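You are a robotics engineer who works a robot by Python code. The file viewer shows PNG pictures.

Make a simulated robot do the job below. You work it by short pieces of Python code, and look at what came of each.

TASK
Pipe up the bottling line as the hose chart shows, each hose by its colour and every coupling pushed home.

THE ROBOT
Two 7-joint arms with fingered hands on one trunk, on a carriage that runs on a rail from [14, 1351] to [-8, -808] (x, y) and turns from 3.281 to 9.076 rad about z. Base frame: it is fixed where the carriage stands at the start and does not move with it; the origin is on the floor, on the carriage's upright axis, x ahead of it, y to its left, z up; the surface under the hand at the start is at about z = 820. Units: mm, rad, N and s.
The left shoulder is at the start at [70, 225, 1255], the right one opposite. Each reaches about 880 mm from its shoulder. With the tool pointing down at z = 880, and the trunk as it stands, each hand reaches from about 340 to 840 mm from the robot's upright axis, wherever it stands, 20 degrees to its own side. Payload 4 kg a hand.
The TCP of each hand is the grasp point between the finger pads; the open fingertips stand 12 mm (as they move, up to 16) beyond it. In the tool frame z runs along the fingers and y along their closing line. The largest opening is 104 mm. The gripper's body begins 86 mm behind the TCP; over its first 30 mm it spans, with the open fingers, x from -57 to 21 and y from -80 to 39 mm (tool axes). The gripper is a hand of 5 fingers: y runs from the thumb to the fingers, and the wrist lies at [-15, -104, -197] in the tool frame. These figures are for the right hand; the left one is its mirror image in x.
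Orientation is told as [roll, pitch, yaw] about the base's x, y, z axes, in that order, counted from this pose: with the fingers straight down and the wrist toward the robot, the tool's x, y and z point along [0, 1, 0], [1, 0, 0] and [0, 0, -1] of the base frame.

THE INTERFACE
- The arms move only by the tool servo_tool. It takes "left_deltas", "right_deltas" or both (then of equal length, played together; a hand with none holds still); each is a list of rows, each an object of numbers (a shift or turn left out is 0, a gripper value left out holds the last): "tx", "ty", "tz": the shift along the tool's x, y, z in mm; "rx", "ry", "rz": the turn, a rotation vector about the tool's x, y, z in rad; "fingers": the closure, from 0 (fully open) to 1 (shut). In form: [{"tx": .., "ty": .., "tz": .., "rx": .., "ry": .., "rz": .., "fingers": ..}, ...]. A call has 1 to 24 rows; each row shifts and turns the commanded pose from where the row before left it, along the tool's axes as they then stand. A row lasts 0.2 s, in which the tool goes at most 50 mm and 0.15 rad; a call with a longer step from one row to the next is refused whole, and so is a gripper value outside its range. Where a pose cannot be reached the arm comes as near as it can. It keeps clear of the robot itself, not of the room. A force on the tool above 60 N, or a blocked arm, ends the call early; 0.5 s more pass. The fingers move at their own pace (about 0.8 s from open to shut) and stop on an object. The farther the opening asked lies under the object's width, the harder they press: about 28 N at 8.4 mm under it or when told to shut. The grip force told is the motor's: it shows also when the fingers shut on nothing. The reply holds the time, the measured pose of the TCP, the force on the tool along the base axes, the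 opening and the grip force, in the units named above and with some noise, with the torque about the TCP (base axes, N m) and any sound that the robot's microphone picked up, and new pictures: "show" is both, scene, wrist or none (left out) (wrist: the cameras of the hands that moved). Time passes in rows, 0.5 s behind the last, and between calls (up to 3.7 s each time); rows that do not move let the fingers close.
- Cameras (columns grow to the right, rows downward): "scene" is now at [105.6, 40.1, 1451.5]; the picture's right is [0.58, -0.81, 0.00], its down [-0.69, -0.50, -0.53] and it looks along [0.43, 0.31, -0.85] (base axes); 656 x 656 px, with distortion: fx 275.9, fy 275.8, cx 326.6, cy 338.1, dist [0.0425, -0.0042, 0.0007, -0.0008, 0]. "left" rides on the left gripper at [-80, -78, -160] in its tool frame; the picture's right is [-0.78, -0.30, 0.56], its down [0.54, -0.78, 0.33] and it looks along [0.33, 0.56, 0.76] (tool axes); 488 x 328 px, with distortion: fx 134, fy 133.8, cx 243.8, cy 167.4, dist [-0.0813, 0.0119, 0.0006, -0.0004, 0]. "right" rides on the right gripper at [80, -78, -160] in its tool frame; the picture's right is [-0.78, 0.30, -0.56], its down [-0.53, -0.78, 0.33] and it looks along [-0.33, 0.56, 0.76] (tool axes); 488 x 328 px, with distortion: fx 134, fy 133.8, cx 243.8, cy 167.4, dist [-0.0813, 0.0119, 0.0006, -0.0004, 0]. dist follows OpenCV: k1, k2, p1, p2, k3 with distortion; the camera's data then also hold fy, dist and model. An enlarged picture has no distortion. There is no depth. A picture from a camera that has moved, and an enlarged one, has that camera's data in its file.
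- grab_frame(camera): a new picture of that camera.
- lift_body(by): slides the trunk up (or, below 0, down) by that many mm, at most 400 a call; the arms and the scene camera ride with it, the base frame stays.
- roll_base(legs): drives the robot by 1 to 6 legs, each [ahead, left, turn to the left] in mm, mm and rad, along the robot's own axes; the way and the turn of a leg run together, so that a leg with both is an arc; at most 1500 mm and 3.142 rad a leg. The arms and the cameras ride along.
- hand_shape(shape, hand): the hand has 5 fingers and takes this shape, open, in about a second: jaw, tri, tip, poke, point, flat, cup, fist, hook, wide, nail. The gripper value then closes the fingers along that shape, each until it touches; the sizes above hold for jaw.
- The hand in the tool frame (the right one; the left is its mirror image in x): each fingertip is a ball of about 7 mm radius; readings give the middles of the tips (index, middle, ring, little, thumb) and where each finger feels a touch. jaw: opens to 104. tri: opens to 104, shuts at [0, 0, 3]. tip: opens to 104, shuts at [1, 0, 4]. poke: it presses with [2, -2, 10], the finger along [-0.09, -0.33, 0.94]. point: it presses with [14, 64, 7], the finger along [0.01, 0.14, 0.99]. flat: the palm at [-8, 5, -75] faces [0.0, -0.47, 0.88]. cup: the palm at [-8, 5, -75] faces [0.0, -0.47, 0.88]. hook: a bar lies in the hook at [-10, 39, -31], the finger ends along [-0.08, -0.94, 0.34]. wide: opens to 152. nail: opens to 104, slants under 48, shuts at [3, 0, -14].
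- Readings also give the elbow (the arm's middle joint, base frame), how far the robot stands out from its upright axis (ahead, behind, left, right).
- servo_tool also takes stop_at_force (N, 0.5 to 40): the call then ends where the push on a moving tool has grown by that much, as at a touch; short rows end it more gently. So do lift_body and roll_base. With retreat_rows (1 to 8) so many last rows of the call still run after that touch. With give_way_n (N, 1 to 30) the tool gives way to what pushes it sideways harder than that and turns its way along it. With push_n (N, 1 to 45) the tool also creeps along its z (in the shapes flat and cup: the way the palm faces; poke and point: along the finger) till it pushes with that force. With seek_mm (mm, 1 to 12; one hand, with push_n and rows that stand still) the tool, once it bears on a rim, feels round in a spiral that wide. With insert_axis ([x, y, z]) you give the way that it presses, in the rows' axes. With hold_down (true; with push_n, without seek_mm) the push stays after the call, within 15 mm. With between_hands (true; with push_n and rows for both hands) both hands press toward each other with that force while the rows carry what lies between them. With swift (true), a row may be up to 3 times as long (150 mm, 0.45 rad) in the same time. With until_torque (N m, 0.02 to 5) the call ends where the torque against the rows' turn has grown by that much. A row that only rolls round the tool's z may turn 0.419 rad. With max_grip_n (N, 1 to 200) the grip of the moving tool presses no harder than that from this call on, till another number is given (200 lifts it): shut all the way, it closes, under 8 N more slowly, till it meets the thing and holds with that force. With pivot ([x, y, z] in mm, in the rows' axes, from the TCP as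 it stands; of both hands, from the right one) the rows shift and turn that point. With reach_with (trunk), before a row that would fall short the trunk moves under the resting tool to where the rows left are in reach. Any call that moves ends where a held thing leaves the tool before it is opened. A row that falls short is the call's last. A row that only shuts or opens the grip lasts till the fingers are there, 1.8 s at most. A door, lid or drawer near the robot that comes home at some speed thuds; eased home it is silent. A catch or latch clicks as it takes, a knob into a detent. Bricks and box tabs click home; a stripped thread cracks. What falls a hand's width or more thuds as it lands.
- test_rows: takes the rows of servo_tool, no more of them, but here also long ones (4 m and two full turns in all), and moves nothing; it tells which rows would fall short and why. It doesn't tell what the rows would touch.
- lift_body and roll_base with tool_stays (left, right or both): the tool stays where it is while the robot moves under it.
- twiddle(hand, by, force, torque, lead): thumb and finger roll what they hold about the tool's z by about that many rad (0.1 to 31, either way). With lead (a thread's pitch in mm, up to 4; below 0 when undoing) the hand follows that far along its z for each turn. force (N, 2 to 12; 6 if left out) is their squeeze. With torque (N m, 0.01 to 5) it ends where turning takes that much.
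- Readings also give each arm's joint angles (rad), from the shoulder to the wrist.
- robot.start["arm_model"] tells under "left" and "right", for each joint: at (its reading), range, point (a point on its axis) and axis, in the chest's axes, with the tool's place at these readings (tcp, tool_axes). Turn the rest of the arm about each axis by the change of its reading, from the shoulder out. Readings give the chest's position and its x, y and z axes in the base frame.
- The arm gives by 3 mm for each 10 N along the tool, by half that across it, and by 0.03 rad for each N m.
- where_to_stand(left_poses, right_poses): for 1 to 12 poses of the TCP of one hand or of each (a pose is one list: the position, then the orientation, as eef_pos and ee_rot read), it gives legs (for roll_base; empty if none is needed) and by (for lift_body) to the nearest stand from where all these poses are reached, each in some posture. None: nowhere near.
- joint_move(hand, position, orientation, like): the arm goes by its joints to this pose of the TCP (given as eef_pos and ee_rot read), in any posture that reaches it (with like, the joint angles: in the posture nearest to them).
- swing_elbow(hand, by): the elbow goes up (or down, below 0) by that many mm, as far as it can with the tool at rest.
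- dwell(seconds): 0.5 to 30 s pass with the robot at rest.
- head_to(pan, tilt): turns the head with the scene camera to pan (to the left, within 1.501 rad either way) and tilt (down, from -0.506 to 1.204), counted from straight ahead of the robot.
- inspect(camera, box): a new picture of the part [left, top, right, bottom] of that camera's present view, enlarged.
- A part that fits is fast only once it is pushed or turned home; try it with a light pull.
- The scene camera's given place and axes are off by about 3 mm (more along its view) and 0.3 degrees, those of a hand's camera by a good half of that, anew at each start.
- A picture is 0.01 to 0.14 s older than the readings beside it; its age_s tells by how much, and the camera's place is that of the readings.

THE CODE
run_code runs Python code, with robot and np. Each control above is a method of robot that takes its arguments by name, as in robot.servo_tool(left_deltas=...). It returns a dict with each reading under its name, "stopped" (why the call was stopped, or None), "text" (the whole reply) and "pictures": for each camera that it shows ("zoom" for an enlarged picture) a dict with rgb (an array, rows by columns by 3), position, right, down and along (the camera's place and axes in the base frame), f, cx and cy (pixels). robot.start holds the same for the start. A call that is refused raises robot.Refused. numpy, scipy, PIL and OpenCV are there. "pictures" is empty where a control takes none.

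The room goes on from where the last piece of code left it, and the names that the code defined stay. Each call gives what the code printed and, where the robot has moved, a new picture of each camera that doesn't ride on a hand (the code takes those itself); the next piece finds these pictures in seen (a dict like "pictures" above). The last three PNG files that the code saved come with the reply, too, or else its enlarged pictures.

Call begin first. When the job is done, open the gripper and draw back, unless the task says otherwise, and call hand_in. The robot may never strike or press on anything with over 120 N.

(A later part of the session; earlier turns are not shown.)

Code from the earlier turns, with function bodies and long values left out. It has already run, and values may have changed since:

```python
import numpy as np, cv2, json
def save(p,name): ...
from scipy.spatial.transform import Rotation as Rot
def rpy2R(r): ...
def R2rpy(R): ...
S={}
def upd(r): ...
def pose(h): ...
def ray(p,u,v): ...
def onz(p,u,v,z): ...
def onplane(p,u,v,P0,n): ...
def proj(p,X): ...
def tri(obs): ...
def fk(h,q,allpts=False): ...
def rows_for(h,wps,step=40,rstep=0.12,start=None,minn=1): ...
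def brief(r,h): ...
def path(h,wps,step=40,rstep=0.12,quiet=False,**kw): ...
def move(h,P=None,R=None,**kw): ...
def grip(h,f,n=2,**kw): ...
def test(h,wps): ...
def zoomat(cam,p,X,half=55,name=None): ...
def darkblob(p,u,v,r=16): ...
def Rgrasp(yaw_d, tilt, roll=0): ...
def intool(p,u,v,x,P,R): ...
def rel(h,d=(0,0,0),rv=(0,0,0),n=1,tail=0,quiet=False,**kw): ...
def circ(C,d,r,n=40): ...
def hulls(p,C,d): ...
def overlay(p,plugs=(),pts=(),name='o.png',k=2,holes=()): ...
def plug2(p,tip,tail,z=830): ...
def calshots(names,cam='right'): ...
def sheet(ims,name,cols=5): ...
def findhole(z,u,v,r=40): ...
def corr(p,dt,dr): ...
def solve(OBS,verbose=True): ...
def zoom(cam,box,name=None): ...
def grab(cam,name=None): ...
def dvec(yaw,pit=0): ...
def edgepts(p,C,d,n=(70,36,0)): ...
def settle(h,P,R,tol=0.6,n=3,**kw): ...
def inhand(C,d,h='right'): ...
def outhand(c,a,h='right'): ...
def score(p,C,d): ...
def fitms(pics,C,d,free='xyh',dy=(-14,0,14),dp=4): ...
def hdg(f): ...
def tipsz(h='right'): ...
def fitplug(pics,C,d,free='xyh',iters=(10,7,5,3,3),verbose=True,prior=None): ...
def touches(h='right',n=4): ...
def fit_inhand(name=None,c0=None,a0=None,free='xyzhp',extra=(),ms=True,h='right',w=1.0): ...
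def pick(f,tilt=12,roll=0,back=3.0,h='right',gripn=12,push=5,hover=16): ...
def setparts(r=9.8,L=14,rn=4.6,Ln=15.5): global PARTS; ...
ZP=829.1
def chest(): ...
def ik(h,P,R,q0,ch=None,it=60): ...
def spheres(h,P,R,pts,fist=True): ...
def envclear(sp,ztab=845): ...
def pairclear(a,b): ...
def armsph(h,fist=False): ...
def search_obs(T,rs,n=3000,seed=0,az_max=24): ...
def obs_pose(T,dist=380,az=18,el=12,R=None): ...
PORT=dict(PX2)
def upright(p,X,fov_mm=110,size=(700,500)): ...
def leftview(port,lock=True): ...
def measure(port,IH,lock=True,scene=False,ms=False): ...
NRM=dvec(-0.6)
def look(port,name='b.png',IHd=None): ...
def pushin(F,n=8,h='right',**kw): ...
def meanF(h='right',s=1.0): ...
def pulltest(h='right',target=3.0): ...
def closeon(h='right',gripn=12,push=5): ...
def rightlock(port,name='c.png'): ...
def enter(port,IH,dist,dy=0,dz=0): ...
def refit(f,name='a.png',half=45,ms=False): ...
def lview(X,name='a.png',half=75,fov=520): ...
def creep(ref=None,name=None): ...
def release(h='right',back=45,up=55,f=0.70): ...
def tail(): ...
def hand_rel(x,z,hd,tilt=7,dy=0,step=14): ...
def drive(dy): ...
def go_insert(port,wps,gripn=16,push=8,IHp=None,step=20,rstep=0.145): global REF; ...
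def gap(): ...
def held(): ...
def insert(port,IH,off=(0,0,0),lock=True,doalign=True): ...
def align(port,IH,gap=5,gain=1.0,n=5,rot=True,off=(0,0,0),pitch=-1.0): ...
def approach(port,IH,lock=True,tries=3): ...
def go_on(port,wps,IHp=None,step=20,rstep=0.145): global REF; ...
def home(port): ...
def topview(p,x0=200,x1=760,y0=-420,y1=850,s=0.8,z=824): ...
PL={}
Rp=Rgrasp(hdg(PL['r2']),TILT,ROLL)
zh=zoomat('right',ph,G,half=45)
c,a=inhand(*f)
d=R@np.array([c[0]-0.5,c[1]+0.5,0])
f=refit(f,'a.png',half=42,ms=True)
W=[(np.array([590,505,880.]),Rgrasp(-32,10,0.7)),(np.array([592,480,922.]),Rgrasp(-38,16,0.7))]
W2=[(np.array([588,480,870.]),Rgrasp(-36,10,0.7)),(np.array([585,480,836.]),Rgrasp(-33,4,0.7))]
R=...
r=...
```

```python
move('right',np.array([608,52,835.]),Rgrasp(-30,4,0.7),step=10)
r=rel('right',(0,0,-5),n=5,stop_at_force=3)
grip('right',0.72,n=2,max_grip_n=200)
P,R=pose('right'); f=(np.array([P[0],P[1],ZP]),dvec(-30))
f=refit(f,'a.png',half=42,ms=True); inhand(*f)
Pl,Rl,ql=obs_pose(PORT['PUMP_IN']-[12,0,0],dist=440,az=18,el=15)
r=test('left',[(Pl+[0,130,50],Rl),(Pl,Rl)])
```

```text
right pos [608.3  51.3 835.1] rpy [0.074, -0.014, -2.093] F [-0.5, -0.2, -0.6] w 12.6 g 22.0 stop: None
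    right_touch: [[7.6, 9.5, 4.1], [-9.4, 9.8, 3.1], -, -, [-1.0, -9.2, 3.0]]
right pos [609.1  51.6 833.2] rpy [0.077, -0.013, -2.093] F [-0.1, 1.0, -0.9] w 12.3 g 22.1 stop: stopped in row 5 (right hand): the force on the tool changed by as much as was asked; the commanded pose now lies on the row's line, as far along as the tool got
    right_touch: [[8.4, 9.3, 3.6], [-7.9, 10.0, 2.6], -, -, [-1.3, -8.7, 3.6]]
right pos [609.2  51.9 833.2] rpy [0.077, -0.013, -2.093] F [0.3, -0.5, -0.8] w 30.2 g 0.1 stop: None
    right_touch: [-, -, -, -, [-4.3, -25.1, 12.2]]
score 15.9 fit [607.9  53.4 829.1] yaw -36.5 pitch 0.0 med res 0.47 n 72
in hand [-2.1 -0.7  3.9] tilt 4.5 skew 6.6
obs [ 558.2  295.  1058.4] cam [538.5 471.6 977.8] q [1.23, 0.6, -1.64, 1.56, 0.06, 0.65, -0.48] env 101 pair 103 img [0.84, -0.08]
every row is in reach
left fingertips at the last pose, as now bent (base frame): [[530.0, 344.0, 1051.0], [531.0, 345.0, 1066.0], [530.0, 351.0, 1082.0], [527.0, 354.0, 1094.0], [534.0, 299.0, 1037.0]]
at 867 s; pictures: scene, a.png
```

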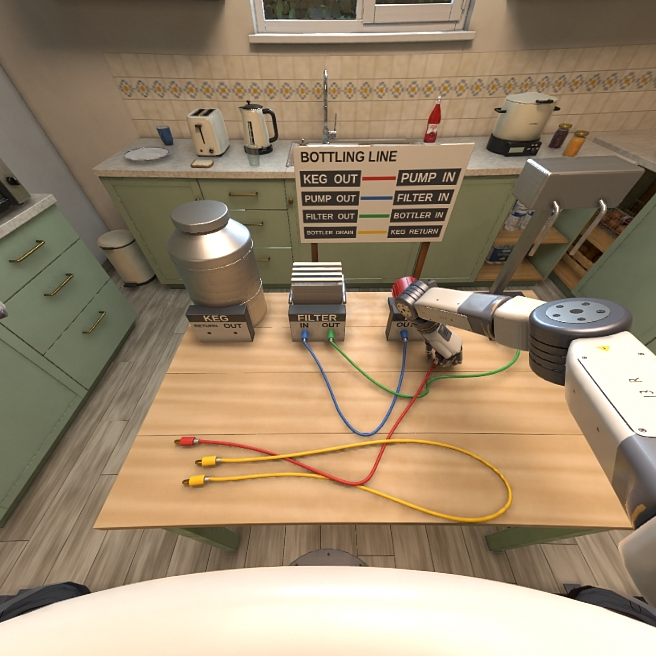

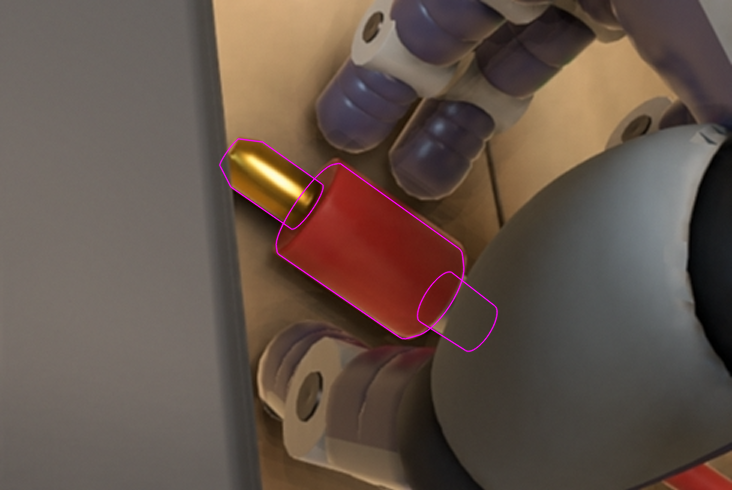

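```python
path('left',[(Pl+[0,130,50],Rl),(Pl,Rl)],step=45)
TILT,ROLL=9.5,1.8
Rp=Rgrasp(hdg(f),TILT,ROLL)
wps=[(np.array([*f[0][:2],850]),Rp),(np.array([*f[0][:2],833]),Rp),(np.array([632,67,869.]),Rgrasp(-3,8,ROLL)),(np.array([666,67,869.]),Rgrasp(-3,8,ROLL))]
r=test('right',wps)
rel('right',(0,0,8),n=2,quiet=True); grip('right',0.70,n=0)
r=pick(f,tilt=TILT,roll=ROLL,back=2.5,hover=10,push=5)
f2=refit(f,'a.png',half=40,ms=True); inhand(*f2)
look('PUMP_IN','b.png')
```

```text
left pos [ 556.9  292.3 1056.2] rpy [1.603, 0.052, -2.556] F [0.0, 0.1, 0.2] w 0.0 g 0.0 stop: None
every row is in reach
right fingertips at the last pose, as now bent (base frame): [[674.0, 44.0, 866.0], [657.0, 45.0, 865.0], [635.0, 77.0, 919.0], [622.0, 79.0, 924.0], [668.0, 89.0, 865.0]]
right pos [608.3  50.3 840.1] rpy [0.077, -0.013, -2.093] F [0.7, -1.3, 0.0] w 31.8 g 0.0 stop: None
xy error [0.4 1.2]
right pos [606.   53.7 833.2] rpy [0.162, -0.033, -2.204] F [1.1, 0.2, -0.3] w 32.2 g 0.0 stop: stopped in row 7 (right hand): the force on the tool changed by as much as was asked; the commanded pose now lies on the row's line, as far along as the tool got
right pos [605.9  53.6 832.8] rpy [0.165, -0.031, -2.204] F [0.5, 1.1, 5.4] w 33.0 g 0.1 stop: None
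    right_touch: [-, [-12.9, 21.2, 11.6], -, -, [-6.1, -24.5, 11.1]]
tips tool [[9.6, 23.2, 3.7], [-7.9, 22.6, 2.6], [-0.1, -24.5, 3.1]] z [831.4 829.6 829. ]
in hand [ 1.2 -1.1  3.9] tilt 9.5 skew 0.2
score 18.1 fit [609.5  53.5 829.1] yaw -36.3 pitch 0.0 med res 0.47 n 81
in hand [ 2.3 -2.2  4.1] tilt 9.5 skew 0.0
at 878 s; pictures: scene, a.png, b.png
```

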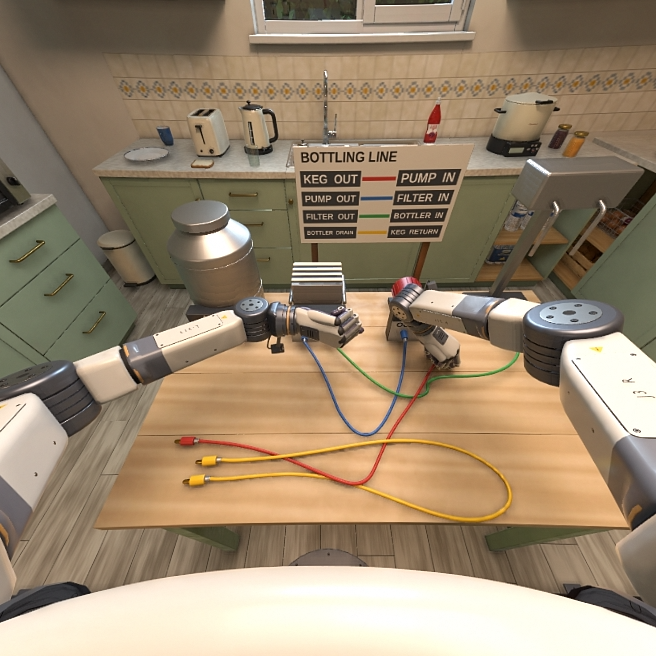

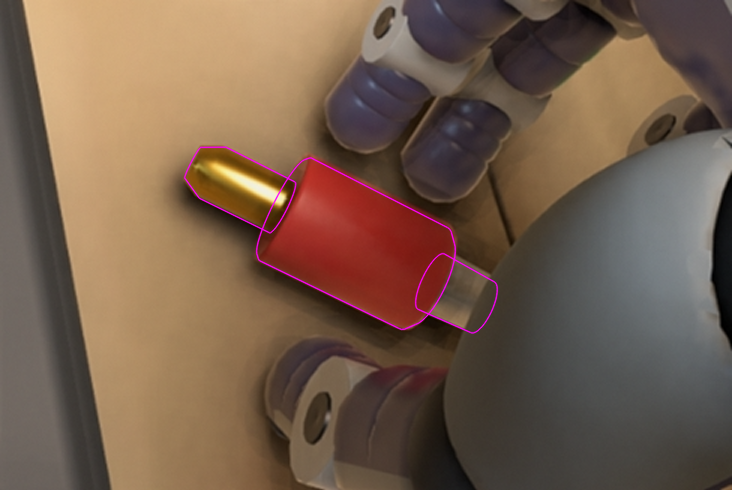

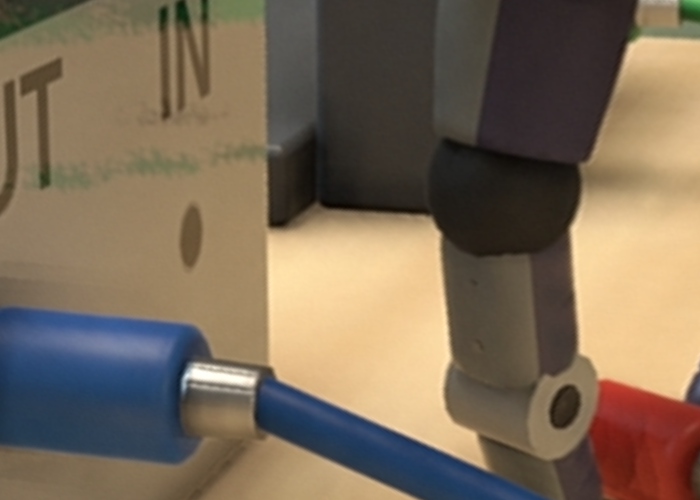

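```python
closeon(gripn=16,push=4.5)
T=np.array(S['right_fingertips']); ym=((T[0,1]+T[1,1])/2+T[4,1])/2-0.5; print('ymid',ym,gap())
IHp=(np.array([2.7,ym,4.5]),np.array([np.cos(np.radians(8)),0.0,np.sin(np.radians(8))]))
port='PUMP_IN'
if held():
    path('right',[(pose('right')[0]+[0,0,7],Rp),(np.array([585,PORT[port][1]+ym,866.]),Rgrasp(-1,8,ROLL))],step=20,rstep=0.145)
    X=rightlock(port,'c.png')
    if abs(X[1]-PORT[port][1])<4: PORT[port][1]+=0.6*(X[1]-PORT[port][1])
    IH,dep=go_on(port,[(np.array([633,PORT[port][1]+ym,868.]),Rgrasp(-1,8,ROLL))],IHp=IHp)
    print(dep)
```

```text
right pos [605.7  53.2 833.2] rpy [0.163, -0.032, -2.204] F [0.4, 0.3, 4.1] w 31.4 g 0.0 stop: None
    right_touch: [-, [-12.4, 20.8, 12.5], -, -, [-6.0, -25.7, 12.2]]
tips tool [[9.6, 23.2, 3.7], [-9.1, 22.2, 4.4], [-0.1, -24.5, 3.1]] z [831.9 828.1 829.3]
right pos [605.2  52.8 832.7] rpy [0.163, -0.033, -2.206] F [-0.1, -0.7, 3.9] w 14.2 g 16.7 stop: None
    right_touch: [[8.1, 9.4, 4.5], [-11.2, 10.7, 7.0], -, -, [-0.1, -11.3, 3.8]]
tips tool [[7.4, 13.8, 4.2], [-9.7, 14.1, 3.2], [0.7, -15.0, 3.6]] z [830.2 828.4 828.8]
ymid -1.0250000000000004 28.95
right pos [583.4  66.8 863.7] rpy [0.139, -0.033, -1.582] F [0.4, -0.7, -0.3] w 13.7 g 11.2 stop: None
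    right_touch: [[8.4, 9.4, 4.3], [-8.4, 8.0, 3.4], -, -, [-0.1, -9.9, 2.5]]
hole by right cam - model [0.  0.3 0. ]
right pos [633.4  66.9 868.2] rpy [0.138, -0.032, -1.593] F [-0.3, 0.1, -0.2] w 13.2 g 11.2 stop: None
    right_touch: [[8.8, 9.0, 4.1], [-8.5, 8.4, 3.0], -, -, [0.7, -10.2, 3.2]]
tips tool [[9.9, 12.8, 3.9], [-9.4, 12.6, 4.3], [0.4, -15.0, 3.0]] z [866.1 863.1 864.8]
nipple shift px [ 1.2 -0.7] grip 11.2 w 13.2
left lock shift [-0.5  0.2 -1.3]
contacts [[10.3, 7.8, 3.9], [-9.1, 8.1, 3.0], [0.3, -11.2, 2.9]] tips [[9.7, 12.4, 4.0], [-9.4, 12.6, 4.3], [0.6, -16.8, 3.1]]
fit [638.8  69.4 864. ] yaw -5.6 pitch 0.3 med res 0.47 n 132
in hand [ 4.8 -2.7  4.8] tilt 7.8 skew 4.3
tip - port [-13.2  -1.1   0.3] yaw -5.6 pitch 0.3
pred tip-port [-6.9 -1.1  1.2] yaw -0.6 pitch -0.9
left lock shift [-0.5  0.3 -1.9]
contacts [[8.7, 9.2, 4.2], [-8.3, 7.4, 2.8], [0.2, -11.4, 2.9]] tips [[8.5, 13.2, 3.6], [-9.2, 13.0, 2.8], [1.1, -16.3, 2.2]]
fit [643.   65.2 863.2] yaw -2.7 pitch 4.5 med res 0.83 n 131
in hand [ 2.4 -1.5  7. ] tilt 2.5 skew 6.6
tip - port [-9.  -3.8  1.7] yaw -2.7 pitch 4.5
pred tip-port [-10.2   1.2  -0.2] yaw -0.3 pitch -1.1
left lock shift [-0.5  0.3 -1.8]
contacts [[8.8, 9.2, 4.0], [-7.7, 7.6, 4.4], [0.1, -10.0, 3.8]] tips [[8.8, 14.6, 4.0], [-8.2, 12.7, 3.2], [-0.2, -14.7, 2.9]]
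fit [643.1  70.3 864.3] yaw -6.3 pitch 2.6 med res 0.47 n 111
in hand [ 3.9 -2.8  6.9] tilt -1.0 skew 12.6
tip - port [-9.  -0.5  1.8] yaw -6.3 pitch 2.6
right pos [639.4  67.2 871.4] rpy [0.025, -0.021, -1.46] F [0.2, 0.9, 0.4] w 0.0 g 16.1 stop: stopped in row 1 (right hand): the held thing left the tool; the commanded pose is now the measured one
pred tip-port [-8.9 -0.5  2. ] yaw -6.3 pitch 2.6
lost
False
at 903 s; pictures: scene, c.png, a.png, b.png
```

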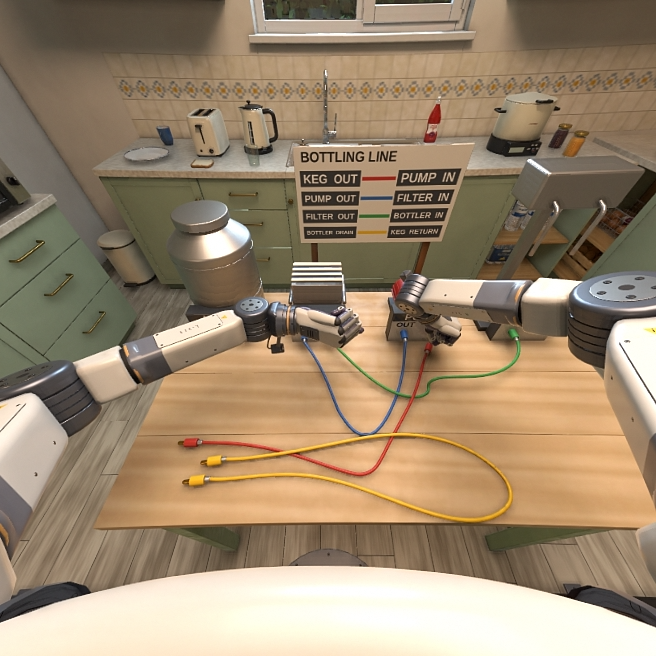

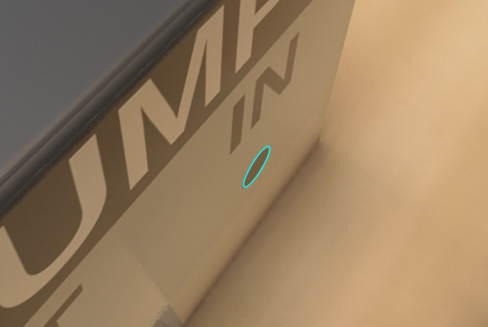

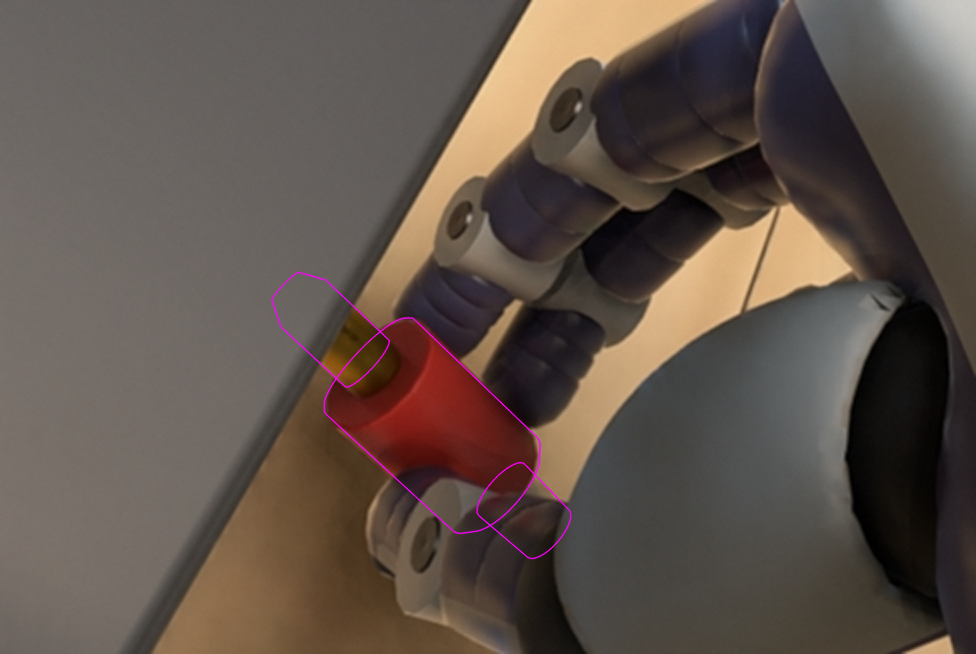

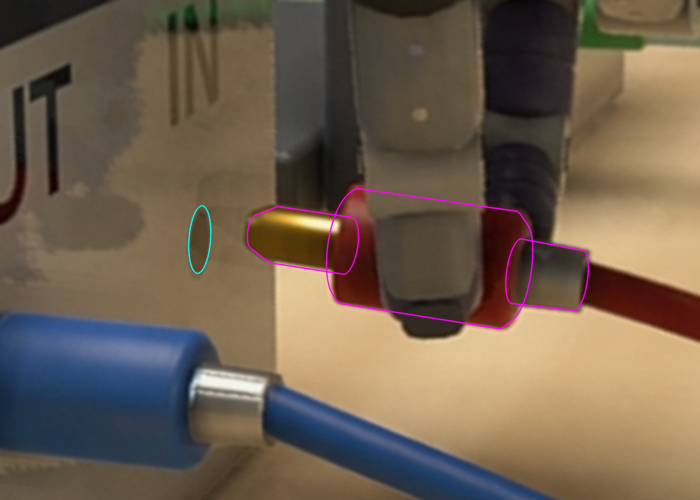

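```python
r=rel('right',(-25,0,12),(0,-0.1,0),n=3)
grip('right',0.3,n=1,max_grip_n=200); r=grip('right',0.70,n=1)
move('right',np.array([575,55,885.]),Rgrasp(-10,9,0),step=25)
ph=grab('right'); zh=zoomat('right',ph,np.array([635,70,829.]),half=55); save(zh['rgb'],'a.png')
ps=grab('scene'); save(topview(ps,y0=-200),'c.png')
lview(np.array([620,70,835.]),'b.png',half=60,fov=260)
```

```text
right pos [614.1  65.2 880.7] rpy [0.121, -0.033, -1.461] F [0.6, 0.7, 0.7] w 0.0 g 16.0 stop: None
right pos [613.9  65.4 880.6] rpy [0.119, -0.033, -1.461] F [-0.1, -0.3, -0.4] w 72.1 g 0.0 stop: None
right pos [613.9  65.4 880.6] rpy [0.119, -0.033, -1.461] F [1.0, 0.7, 0.4] w 32.6 g 0.1 stop: None
right pos [573.9  55.4 886.6] rpy [0.166, 0.006, -1.745] F [0.3, -0.4, 0.2] w 32.5 g 0.0 stop: None
at 909 s; pictures: scene, a.png, c.png, b.png
```

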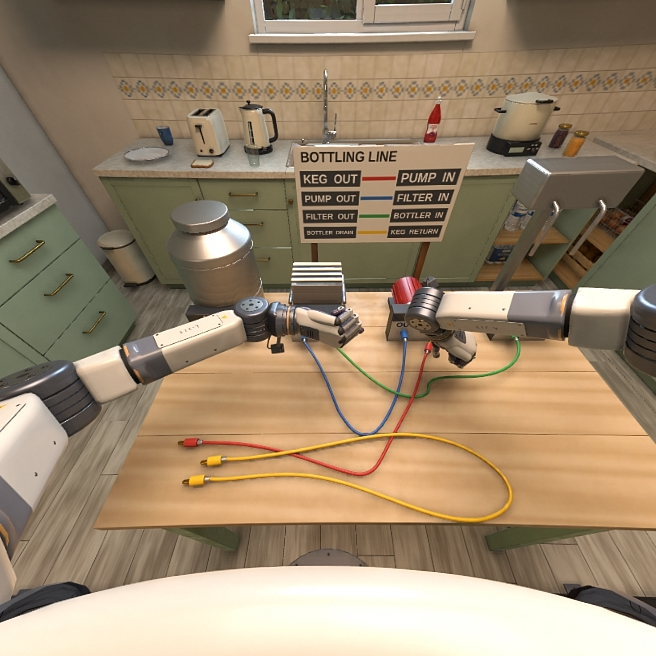

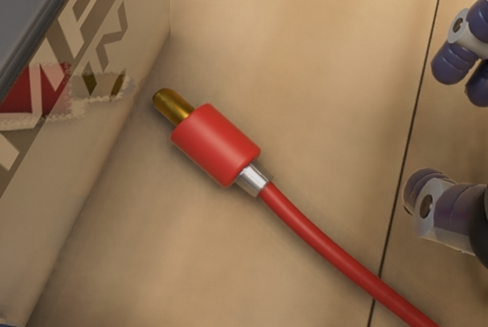

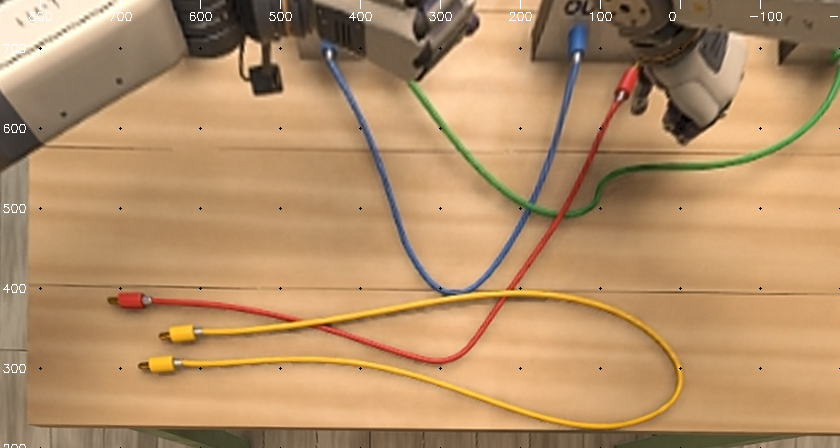

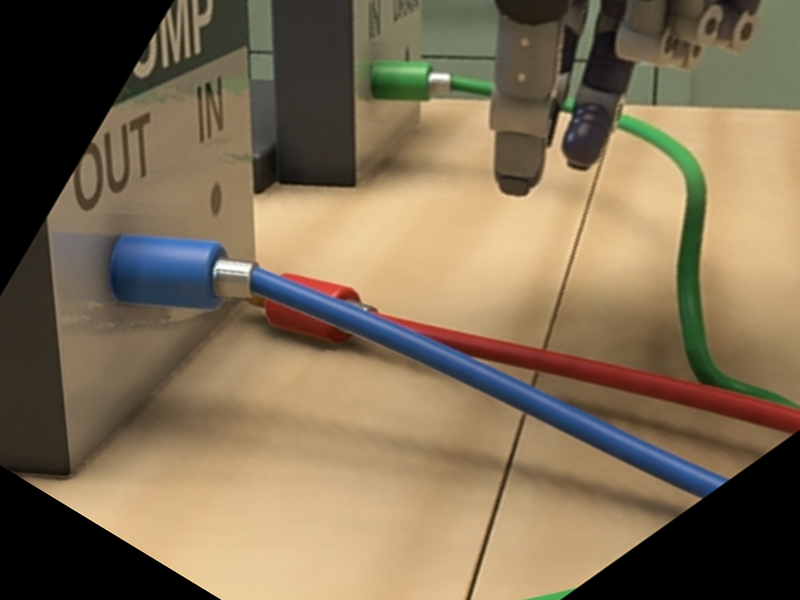

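```python
f=fitplug([zh],*plug2(zh,(156,92),(263,188),ZP))
hd=max(hdg(f),-18); fd=(f[0],dvec(hd))
Rq=Rgrasp(hd,14,2); Pq=np.array([*f[0][:2],833])-1.0*dvec(hd)
print([ (Pq+Rq@np.array(p,float)) for p in [(21,-80,-86),(18,13,-10),(84,-85,-169)]])
r=test('right',[(Pq+[0,0,22],Rq),(Pq,Rq),(Pq+[-42,5,2],Rgrasp(-25,12,2))])
if 'every row' in r['text']:
    move('right',Pq+[-25,0,30],Rq,step=20,quiet=True)
    r=pick(fd,tilt=14,roll=2,back=1.0,hover=14,push=4)
    if not r['stopped']:
        closeon(gripn=10,push=4)
        move('right',Pq+[-44,3,3.5],Rgrasp(-25,12,2),step=10)
        r=rel('right',(0,0,-4),n=4,stop_at_force=3,quiet=True)
        grip('right',0.70,n=2,max_grip_n=200)
        rel('right',(0,0,8),n=2,quiet=True)
        P,R=pose('right'); f=(np.array([P[0],P[1],ZP]),dvec(-28))
        f=refit(f,'a.png',half=42,ms=True); inhand(*f)
```

```text
plug [650.   69.3 829.1] heading -27.1 len 54.5
fit [649.4  69.  829.1] yaw -26.6 pitch 0.0 med res 0.47 n 78
[array([673.7, 148.5, 918.7]), array([658.9,  52.8, 847.5]), array([ 715.4,  143.7, 1014.2])]
every row is in reach
right fingertips at the last pose, as now bent (base frame): [[606.0, 50.0, 833.0], [590.0, 57.0, 829.0], [579.0, 98.0, 882.0], [568.0, 105.0, 887.0], [618.0, 96.0, 831.0]]
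xy error [-0.8  0.8]
right pos [648.2  68.9 833.9] rpy [0.249, -0.027, -1.888] F [0.5, 1.1, 1.8] w 32.8 g 0.1 stop: stopped in row 8 (right hand): the force on the tool changed by as much as was asked; the commanded pose now lies on the row's line, as far along as the tool got
    right_touch: [-, [-13.1, 20.8, 11.6], -, -, -]
right pos [648.6  68.7 833.5] rpy [0.246, -0.031, -1.887] F [-1.0, -0.8, 2.7] w 33.4 g 0.0 stop: None
    right_touch: [-, [-13.0, 20.5, 12.0], -, -, -]
tips tool [[7.9, 22.5, 3.9], [-9.4, 22.5, 3.7], [-0.4, -22.4, 1.9]] z [832.3 828.3 830.9]
in hand [-0.4 -0.7  4.4] tilt 14.1 skew -0.1
right pos [648.7  68.9 833.6] rpy [0.249, -0.029, -1.888] F [-1.7, -0.2, 3.0] w 33.1 g 0.2 stop: None
    right_touch: [-, [-12.6, 20.4, 11.6], -, -, -]
tips tool [[7.9, 22.5, 3.9], [-10.3, 22.7, 4.2], [-0.4, -22.4, 1.9]] z [832.4 827.7 831. ]
right pos [649.3  69.5 834.7] rpy [0.251, -0.029, -1.888] F [0.4, -0.3, 2.9] w 12.8 g 9.8 stop: None
    right_touch: [[9.2, 9.5, 5.2], [-9.9, 10.1, 4.2], -, -, [-0.9, -10.0, 3.4]]
tips tool [[9.2, 14.9, 4.4], [-9.6, 13.7, 3.0], [-0.2, -15.0, 2.7]] z [833.2 829.8 831.6]
right pos [605.3  72.3 833.7] rpy [0.208, -0.033, -2.001] F [-0.8, -1.2, 2.0] w 12.7 g 6.9 stop: None
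    right_touch: [[9.8, 10.2, 5.1], [-8.3, 8.3, 3.2], -, -, [0.2, -9.7, 4.3]]
right pos [603.6  71.7 833.7] rpy [0.208, -0.033, -2.001] F [0.9, -0.8, 1.6] w 13.2 g 10.0 stop: stopped in row 4 (right hand): the force on the tool changed by as much as was asked; the commanded pose now lies on the row's line, as far along as the tool got
    right_touch: [[8.8, 9.2, 5.0], [-7.6, 9.3, 1.9], -, -, [-1.2, -9.8, 3.5]]
right pos [603.7  71.8 833.2] rpy [0.208, -0.033, -2.001] F [-0.6, -0.4, 0.4] w 30.3 g 0.1 stop: None
score 18.8 fit [604.9  74.8 829.1] yaw -31.8 pitch 0.0 med res 0.47 n 81
in hand [-3.8 -2.8 12.8] tilt 12.2 skew 7.2
at 925 s; pictures: scene, a.png
```

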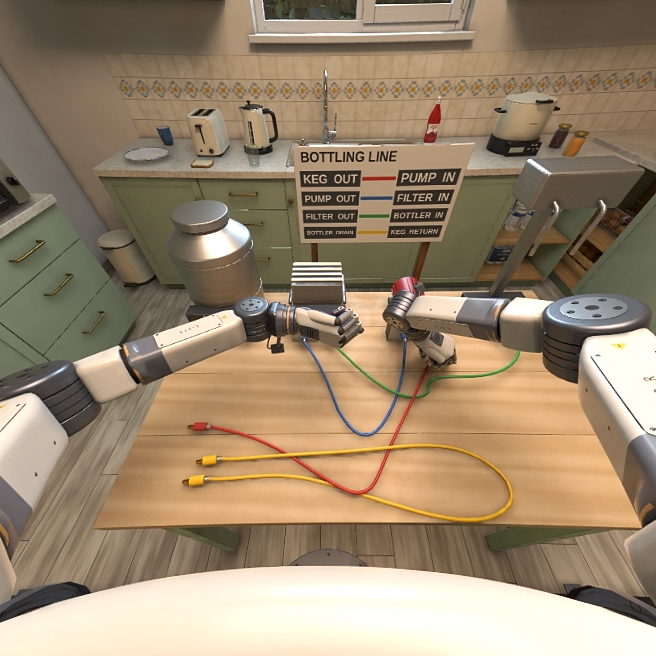

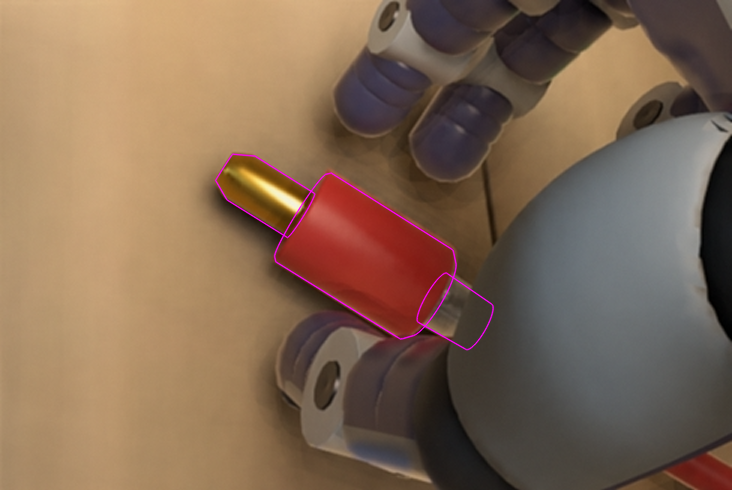

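```python
TILT,ROLL=5.5,1.0
Rp=Rgrasp(hdg(f),TILT,ROLL)
r=pick(f,tilt=TILT,roll=ROLL,back=0.8,hover=8,push=5)
f2=refit(f,'c.png',half=40,ms=True); c,a=inhand(*f2)
if abs(c[0]-0.5)>1.2 or abs(c[1]+0.7)>2.5:
    P,R=pose('right'); d=R@np.array([c[0]-0.5,c[1]+0.7,0]); d[2]=1.5; rel('right',d,n=1,quiet=True); print('shifted',d)
closeon(gripn=22,push=5)
T=np.array(S['right_fingertips']); ym=((T[0,1]+T[1,1])/2+T[4,1])/2-0.5; print('ymid',ym,gap())
IHp=(np.array([1.5,ym,4.0]),np.array([np.cos(np.radians(4.5)),0.0,np.sin(np.radians(4.5))]))
IH,dep=go_on(port,[(pose('right')[0]+[0,0,7],Rp),(np.array([635,PORT[port][1]+ym,868.]),Rgrasp(-1,5,ROLL))],IHp=IHp)
print(dep)
```

```text
xy error [0.7 0.8]
right pos [604.   74.2 833. ] rpy [0.098, -0.014, -2.123] F [-0.7, -0.7, 0.9] w 29.3 g 0.1 stop: stopped in row 9 (right hand): the force on the tool changed by as much as was asked; the commanded pose now lies on the row's line, as far along as the tool got
    right_touch: [-, [-13.2, 20.7, 12.8], -, -, -]
right pos [605.7  74.5 832.2] rpy [0.098, -0.014, -2.121] F [0.1, -0.1, 5.1] w 31.3 g 0.1 stop: None
    right_touch: [-, [-13.3, 20.9, 10.3], -, -, [-6.2, -25.8, 10.6]]
tips tool [[8.9, 23.3, 3.8], [-9.7, 23.4, 3.8], [-0.3, -23.9, 3.2]] z [829.6 827.8 828.7]
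in hand [-1.1  0.1  3. ] tilt 5.6 skew 0.3
score 17.1 fit [603.8  73.8 829.1] yaw -31.7 pitch 0.0 med res 0.47 n 79
in hand [-1.6  1.5  3. ] tilt 5.6 skew 0.2
shifted [-2.9 -0.8  1.5]
right pos [602.7  73.9 832.2] rpy [0.095, -0.012, -2.12] F [-0.2, 1.0, 6.8] w 30.6 g 0.1 stop: None
    right_touch: [-, [-12.4, 20.3, 11.3], -, -, [-6.5, -26.4, 11.2]]
tips tool [[8.9, 23.3, 3.8], [-9.1, 22.0, 3.2], [0.2, -23.8, 3.0]] z [829.5 828.4 828.9]
right pos [603.   73.2 833.2] rpy [0.094, -0.015, -2.121] F [0.4, -0.8, 3.2] w 14.3 g 22.4 stop: None
    right_touch: [[9.0, 7.0, 3.8], [-9.0, 8.7, 6.3], -, -, [-0.3, -12.2, 2.7]]
tips tool [[8.3, 12.0, 3.6], [-8.9, 12.8, 3.1], [-0.1, -15.8, 2.6]] z [830.6 829.5 830.4]
ymid -2.2 28.200000000000003
right pos [631.8  64.6 866.6] rpy [0.085, -0.022, -1.59] F [-0.9, -0.6, -0.9] w 12.0 g 21.6 stop: None
    right_touch: [[7.5, 7.7, 4.2], [-7.9, 7.7, 3.0], -, -, [0.1, -11.0, 2.7]]
tips tool [[7.9, 12.5, 3.8], [-7.3, 11.4, 3.3], [-0.1, -15.8, 2.6]] z [863.8 862.9 863.7]
nipple shift px [ 3.4 -2.8] grip 21.6 w 12.0
left lock shift [-0.6  0.2 -1.4]
contacts [[8.3, 8.0, 4.1], [-8.0, 7.9, 3.2], [-0.0, -10.8, 3.0]] tips [[7.9, 12.5, 3.8], [-7.3, 11.4, 3.3], [-0.1, -15.8, 2.6]]
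fit [635.5  68.7 862.2] yaw -2.1 pitch -1.4 med res 0.47 n 135
in hand [ 3.  -4.2  4.5] tilt 6.4 skew 0.8
tip - port [-16.4   0.1  -2.3] yaw -2.1 pitch -1.4
pred tip-port [-6.9  1.7 -2.3] yaw -0.3 pitch -0.8
left lock shift [-0.5  0.3 -1.6]
contacts [[9.2, 8.3, 4.0], [-9.0, 8.1, 3.0], [-0.1, -11.2, 3.2]] tips [[8.6, 11.9, 3.7], [-8.5, 11.5, 3.1], [-0.1, -15.8, 2.6]]
fit [643.5  69.1 863.1] yaw 0.7 pitch 3.3 med res 0.47 n 117
in hand [ 1.7 -3.9  3.2] tilt 2.2 skew -0.2
tip - port [-8.4  2.   0.9] yaw 0.7 pitch 3.3
pred tip-port [-9.7 -0.4  1.9] yaw -0.7 pitch -0.8
left lock shift [-0.6  0.4 -2.1]
contacts [[8.9, 6.5, 4.0], [-8.8, 8.2, 3.0], [-0.3, -11.3, 3.1]] tips [[9.8, 10.7, 3.5], [-8.5, 11.5, 3.1], [-0.1, -15.8, 2.6]]
fit [644.   66.5 863.6] yaw -0.2 pitch 2.5 med res 0.44 n 88
in hand [ 3.5 -3.2  5.9] tilt -1.0 skew -0.7
tip - port [-7.8 -1.2  1.1] yaw -0.2 pitch 2.5
pred tip-port [-7.6  0.4 -1.5] yaw -0.3 pitch -1.4
left lock shift [-0.6  0.3 -1.9]
contacts [[7.0, 7.9, 2.8], [-8.1, 7.8, 4.3], [-0.8, -10.2, 3.2]] tips [[5.9, 8.8, 2.2], [-9.0, 12.3, 2.9], [-0.7, -15.2, 3.2]]
fit [644.2  67.7 864.2] yaw -6.5 pitch 10.8 med res 0.47 n 78
in hand [ 3.3 -3.   4.9] tilt -13.3 skew 5.5
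tip - port [-8.4 -3.1  5.9] yaw -6.5 pitch 10.8
not aligned
False
at 956 s; pictures: scene, c.png, a.png, b.png
```

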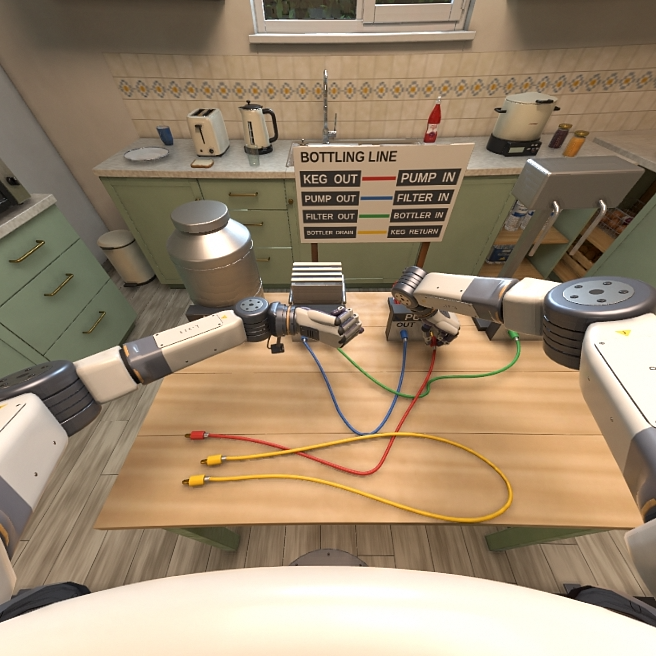

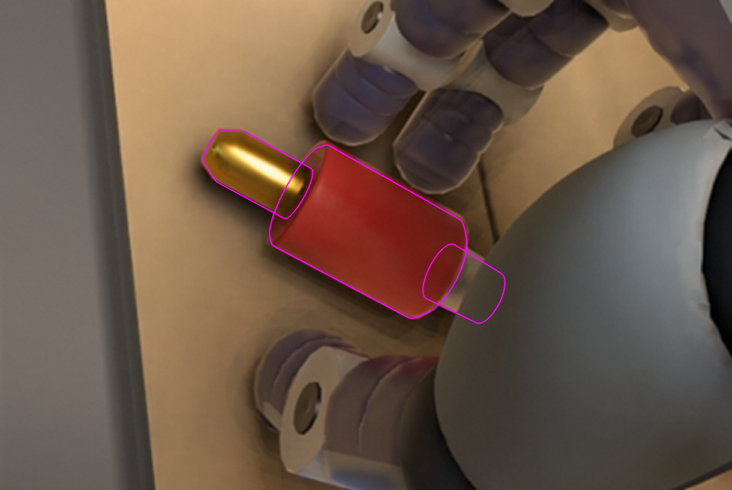

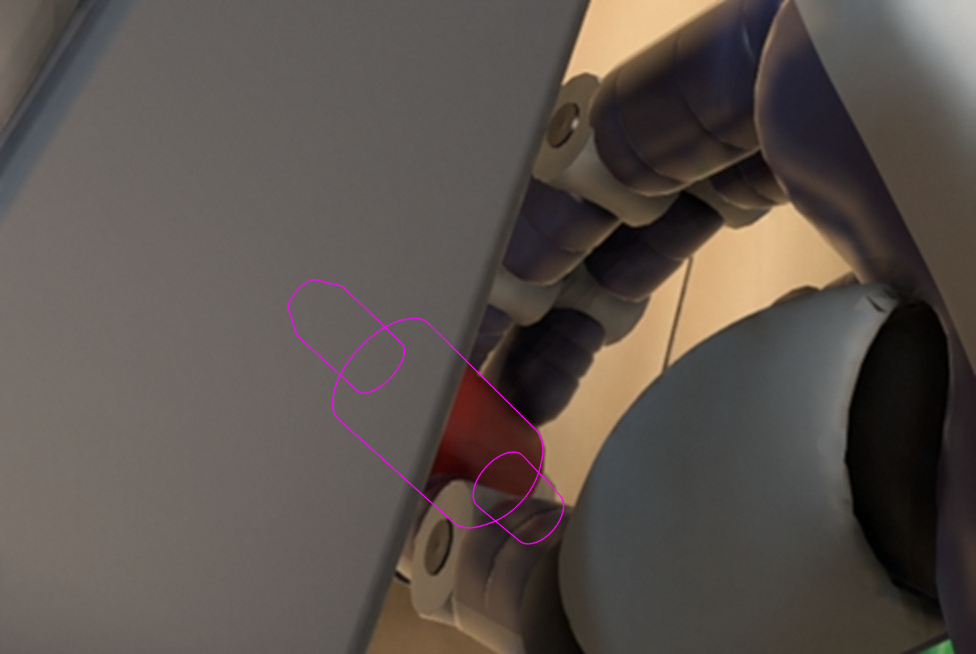

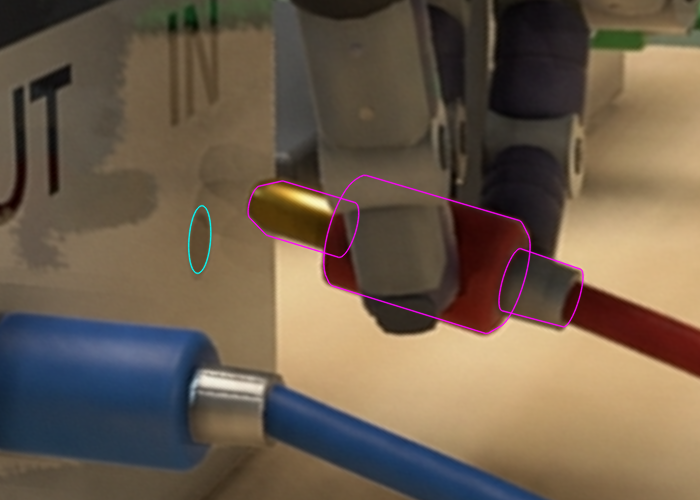

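```python
r=path('right',[(np.array([622,68,856.]),Rgrasp(-8,-3,1)),(np.array([600,72,837.]),Rgrasp(-22,-3,1))],step=15,rstep=0.12)
print(gap(),r.get('heard'))
r=rel('right',(0,0,-5),n=5,stop_at_force=3,quiet=True)
grip('right',0.70,n=2,max_grip_n=200)
rel('right',(0,0,10),(0,0,0),n=2,quiet=True)
move('right',pose('right')[0]+[-5,0,5],Rgrasp(-28,6,1),quiet=True)
ph=grab('right'); zh=zoomat('right',ph,np.array([603,72,829.]),half=50); save(zh['rgb'],'a.png')
ps=grab('scene'); save(topview(ps,y0=-200),'c.png')
lview(np.array([560,100,835.]),'b.png',half=80,fov=400)
```

```text
right pos [600.1  71.7 838.7] rpy [-0.046, -0.018, -1.96] F [1.4, -0.7, 2.8] w 12.0 g 21.8 stop: None
    right_touch: [[8.0, 8.0, 3.0], [-7.2, 6.3, 6.0], -, -, [0.1, -10.6, 4.5]]
26.700000000000003 None
right pos [599.7  71.8 838.9] rpy [-0.048, -0.018, -1.96] F [0.8, -0.8, 1.8] w 11.5 g 22.0 stop: stopped in row 4 (right hand): the force on the tool changed by as much as was asked; the commanded pose now lies on the row's line, as far along as the tool got
    right_touch: [[5.4, 8.4, 3.0], [-6.8, 6.8, 6.8], -, -, [-0.3, -8.9, 4.2]]
right pos [599.8  71.7 838.4] rpy [-0.046, -0.018, -1.96] F [0.6, -0.6, -0.3] w 32.9 g 0.1 stop: None
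at 966 s; pictures: scene, a.png, c.png, b.png
```

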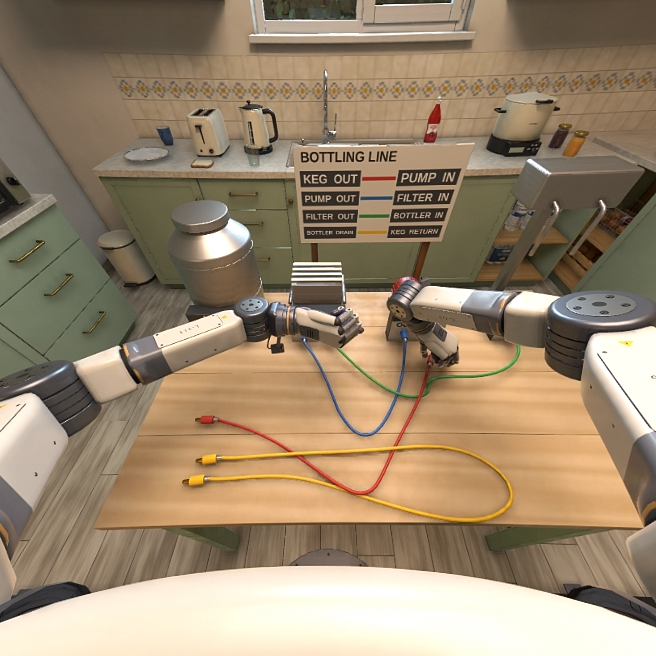

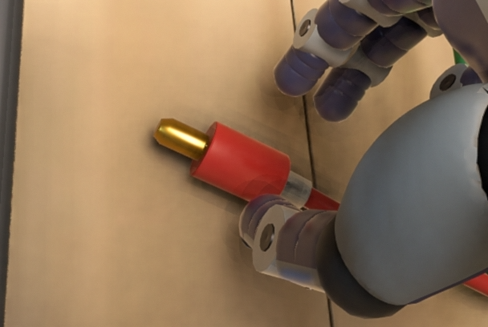

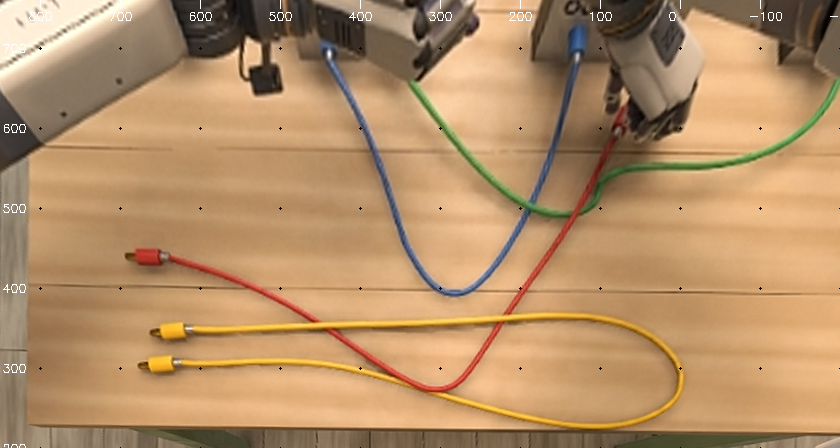

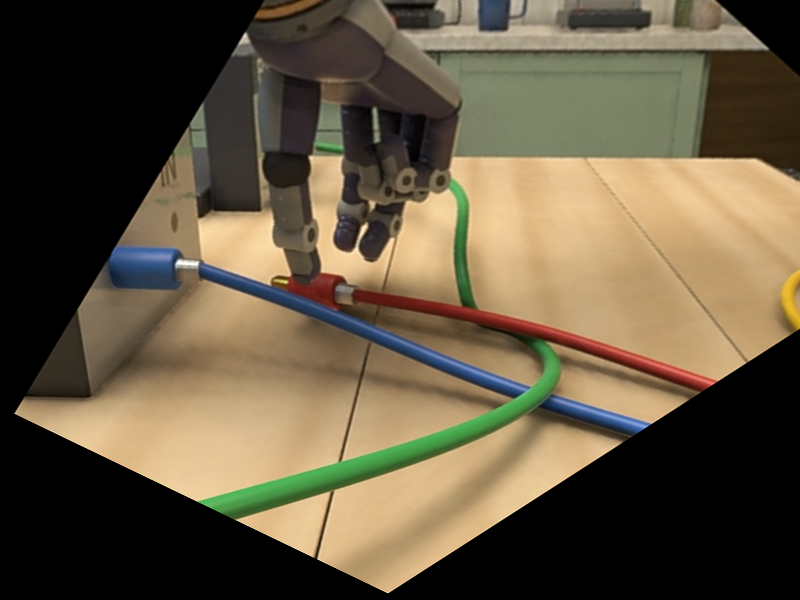

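```python
import time
t=time.time(); pl=grab('left'); t1=time.time(); zl=zoomat('left',pl,PORT[port]-[25,0,0],half=22); t2=time.time(); z=zoom('right',[195,150,290,214]); t3=time.time()
f=fitplug([zh],*plug2(zh,(155,130),(312,195),ZP)); t4=time.time(); print(t1-t,t2-t1,t3-t2,t4-t3)
```

```text
plug [604.6  74.1 829.1] heading -22.9 len 57.2
fit [605.6  73.6 829.1] yaw -25.2 pitch 0.0 med res 0.47 n 77
0.6459944248199463 0.4263730049133301 0.4706721305847168 0.16286468505859375
at 966 s; pictures: 1323_zoom.png, 1324_zoom.png
```

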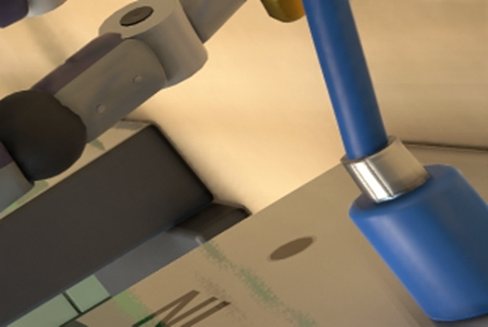

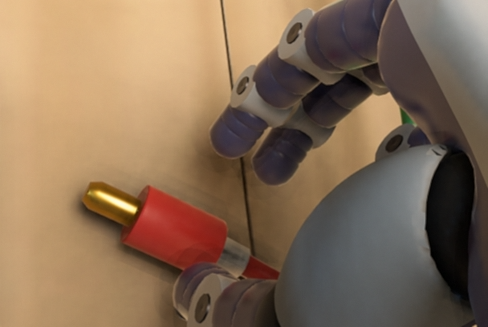

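```python
LV={}
def prepleft(port):
    pl=grab('left'); u,v=proj(pl,PORT[port]-[22,0,0])[0]; H,W=pl['rgb'].shape[:2]; hx=40; hy=hx*H/W
    u=min(max(u,hx),W-hx); v=min(max(v,hy),H-hy); LV['box']=[round(u-hx),round(v-hy),round(u+hx),round(v+hy)]
    z=zoom('left',LV['box']); u,v=proj(z,PORT[port])[0]; uu,vv=findhole(z,u,v,r=18); o,d=ray(z,uu,vv)
    e=(PORT[port]-o)-d*np.dot(PORT[port]-o,d); print('left lock',e)
    LV['cam']={k:z[k] for k in ['right','down','along']}; LV['cam']['position']=z['position']+e; LV['uv']=np.array([uu,vv])
    z.update(LV['cam']); overlay(upright(z,PORT[port]-[25,0,0]),holes=[PORT[port]],name='b.png',k=1)
def leftfast(port,relock=True):
    z=zoom('left',LV['box']); z.update(LV['cam'])
    if relock:
        try:
            uu,vv=findhole(z,*LV['uv'],r=18)
            if np.hypot(uu-LV['uv'][0],vv-LV['uv'][1])<4:
                o,d=ray(z,uu,vv); z['position']=z['position']+(PORT[port]-o)-d*np.dot(PORT[port]-o,d)
        except Exception: pass
    return z
def fastfit(port,IH,starts=((0,0,0,0),(0,0,0,5),(0,2.5,0,0),(0,-2.5,0,0))):
    zl=leftfast(port); z=zoom('right',[195,150,290,214]); P,R=pose('right'); best=None
    def prior(C,d):
        c=R.T@(C-P); a=R.T@d; return [(c[1]-IH[0][1])*1.0,(a[1]-IH[1][1])*6]
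    for s in starts:
        a=Rot.from_rotvec([0,np.radians(s[3]),0]).apply(IH[1])
        try: f=fitplug([z,zl],P+R@(IH[0]+np.array(s[:3])),R@a,'xyzhp',iters=(12,7,4),verbose=False,prior=prior)
        except Exception as e: continue
        sc=score(z,*f)+score(zl,*f)
        if best is None or sc>best[0]: best=(sc,f)
    f=fitplug([z,zl],*best[1],'xyzhp',iters=(3,),prior=prior)
    return f,z,zl,best[0]
def dart(port,f,depth=8.5,pitch=-2.3,dz=-0.7):
    P,R=pose('right'); C,d=f; tip=C+30*d
    pit=np.radians(pitch); tgt=NRM*np.cos(pit)+np.array([0,0,np.sin(pit)]); w=np.cross(d,tgt); dR=Rot.from_rotvec(w).as_matrix()
    g0=(PORT[port]-tip)@NRM; g1=min(g0,5.0)
    P1=PORT[port]+[0,0,dz]-g1*NRM+dR@(P-tip); R1=dR@R
    rows=[]; n=3
    for i in range(n):
        Ri=Rot.from_rotvec(w*i/n).as_matrix()@R; t=Ri.T@(P1-P)/n; ww=Ri.T@w/n
        rows.append(dict(tx=t[0],ty=t[1],tz=t[2],rx=ww[0],ry=ww[1],rz=ww[2]))
    m=int(np.ceil((g1+depth)/2.4)); t=R1.T@NRM*(g1+depth)/m
    rows+=[dict(tx=t[0],ty=t[1],tz=t[2])]*m
    rows=[{k:float(v) for k,v in q.items()} for q in rows]
    IH=(R.T@(C-P),R.T@d)
    r=upd(robot.servo_tool(right_deltas=rows,stop_at_force=6)); brief(r,'right')
    C2,d2=outhand(*IH); e=C2+30*d2-PORT[port]; print('by reading tip-port',e)
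    return IH,e
def sidefit(port,IH,name=None):
    zl=leftfast(port,relock=False); C,d=outhand(*IH); best=None
    for dx,dp in [(0,2),(-3,2),(-1.5,6)]:
        f=fitplug([zl],C+[dx,0,0],dvec(hdg((C,d)),np.degrees(np.arcsin(d[2]))+dp),'xzp',iters=(7,4,3),verbose=False); sc=score(zl,*f)
        if best is None or sc>best[0]: best=(sc,f)
    C,d=best[1]; e=C+30*d-PORT[port]; pit=np.degrees(np.arcsin(d[2])); print('side view: tip-port',e,'pitch %.1f'%pit)
    return e,pit,zl,best[1]
def show(port,zl,f,name): overlay(upright(zl,PORT[port]-[25,0,0]),[f] if f is not None else [],holes=[PORT[port]],name=name,k=1)
def setfingers(f,tilt,roll,xc=0.5,hover=8):
    r=pick(f,tilt=tilt,roll=roll,back=xc+0.5,hover=hover,push=5)
    f2=refit(f,'c.png',half=40,ms=True); c,a=inhand(*f2)
    if abs(c[0]-xc)>1.0 or abs(c[1]+0.7)>2.5:
        P,R=pose('right'); d=R@np.array([c[0]-xc,c[1]+0.7,0]); d[2]=1.5; rel('right',d,n=1,quiet=True); print('shifted',d)
        f2=refit(f2,'c.png',half=40,ms=True); c,a=inhand(*f2)
    return c
prepleft(port)
TILT,ROLL=8.5,1.6; Rp=Rgrasp(hdg(f),TILT,ROLL)
c=setfingers(f,TILT,ROLL,xc=0.3)
```

```text
left lock [-0.6  0.1 -1.3]
xy error [-0.8 -0. ]
right pos [604.4  73.9 832.5] rpy [0.152, -0.028, -2.016] F [-1.6, 0.8, 0.6] w 32.4 g 0.1 stop: stopped in row 6 (right hand): the force on the tool changed by as much as was asked; the commanded pose now lies on the row's line, as far along as the tool got
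    right_touch: [-, [-13.6, 20.6, 12.6], -, -, -]
right pos [604.8  74.3 832.2] rpy [0.152, -0.028, -2.016] F [-0.8, 0.3, 4.9] w 32.7 g 0.1 stop: None
    right_touch: [-, [-12.0, 20.8, 11.4], -, -, [-4.6, -25.5, 10.8]]
tips tool [[7.2, 22.9, 4.3], [-8.4, 23.2, 2.7], [-0.6, -22.7, 2.9]] z [829.7 828.9 828.6]
in hand [0.5 0.2 3.2] tilt 8.7 skew -0.3
score 18.2 fit [605.8  73.7 829.1] yaw -25.1 pitch 0.0 med res 0.47 n 79
in hand [ 0.7 -0.   3.2] tilt 8.7 skew -0.4
at 971 s; pictures: scene, b.png, c.png
```

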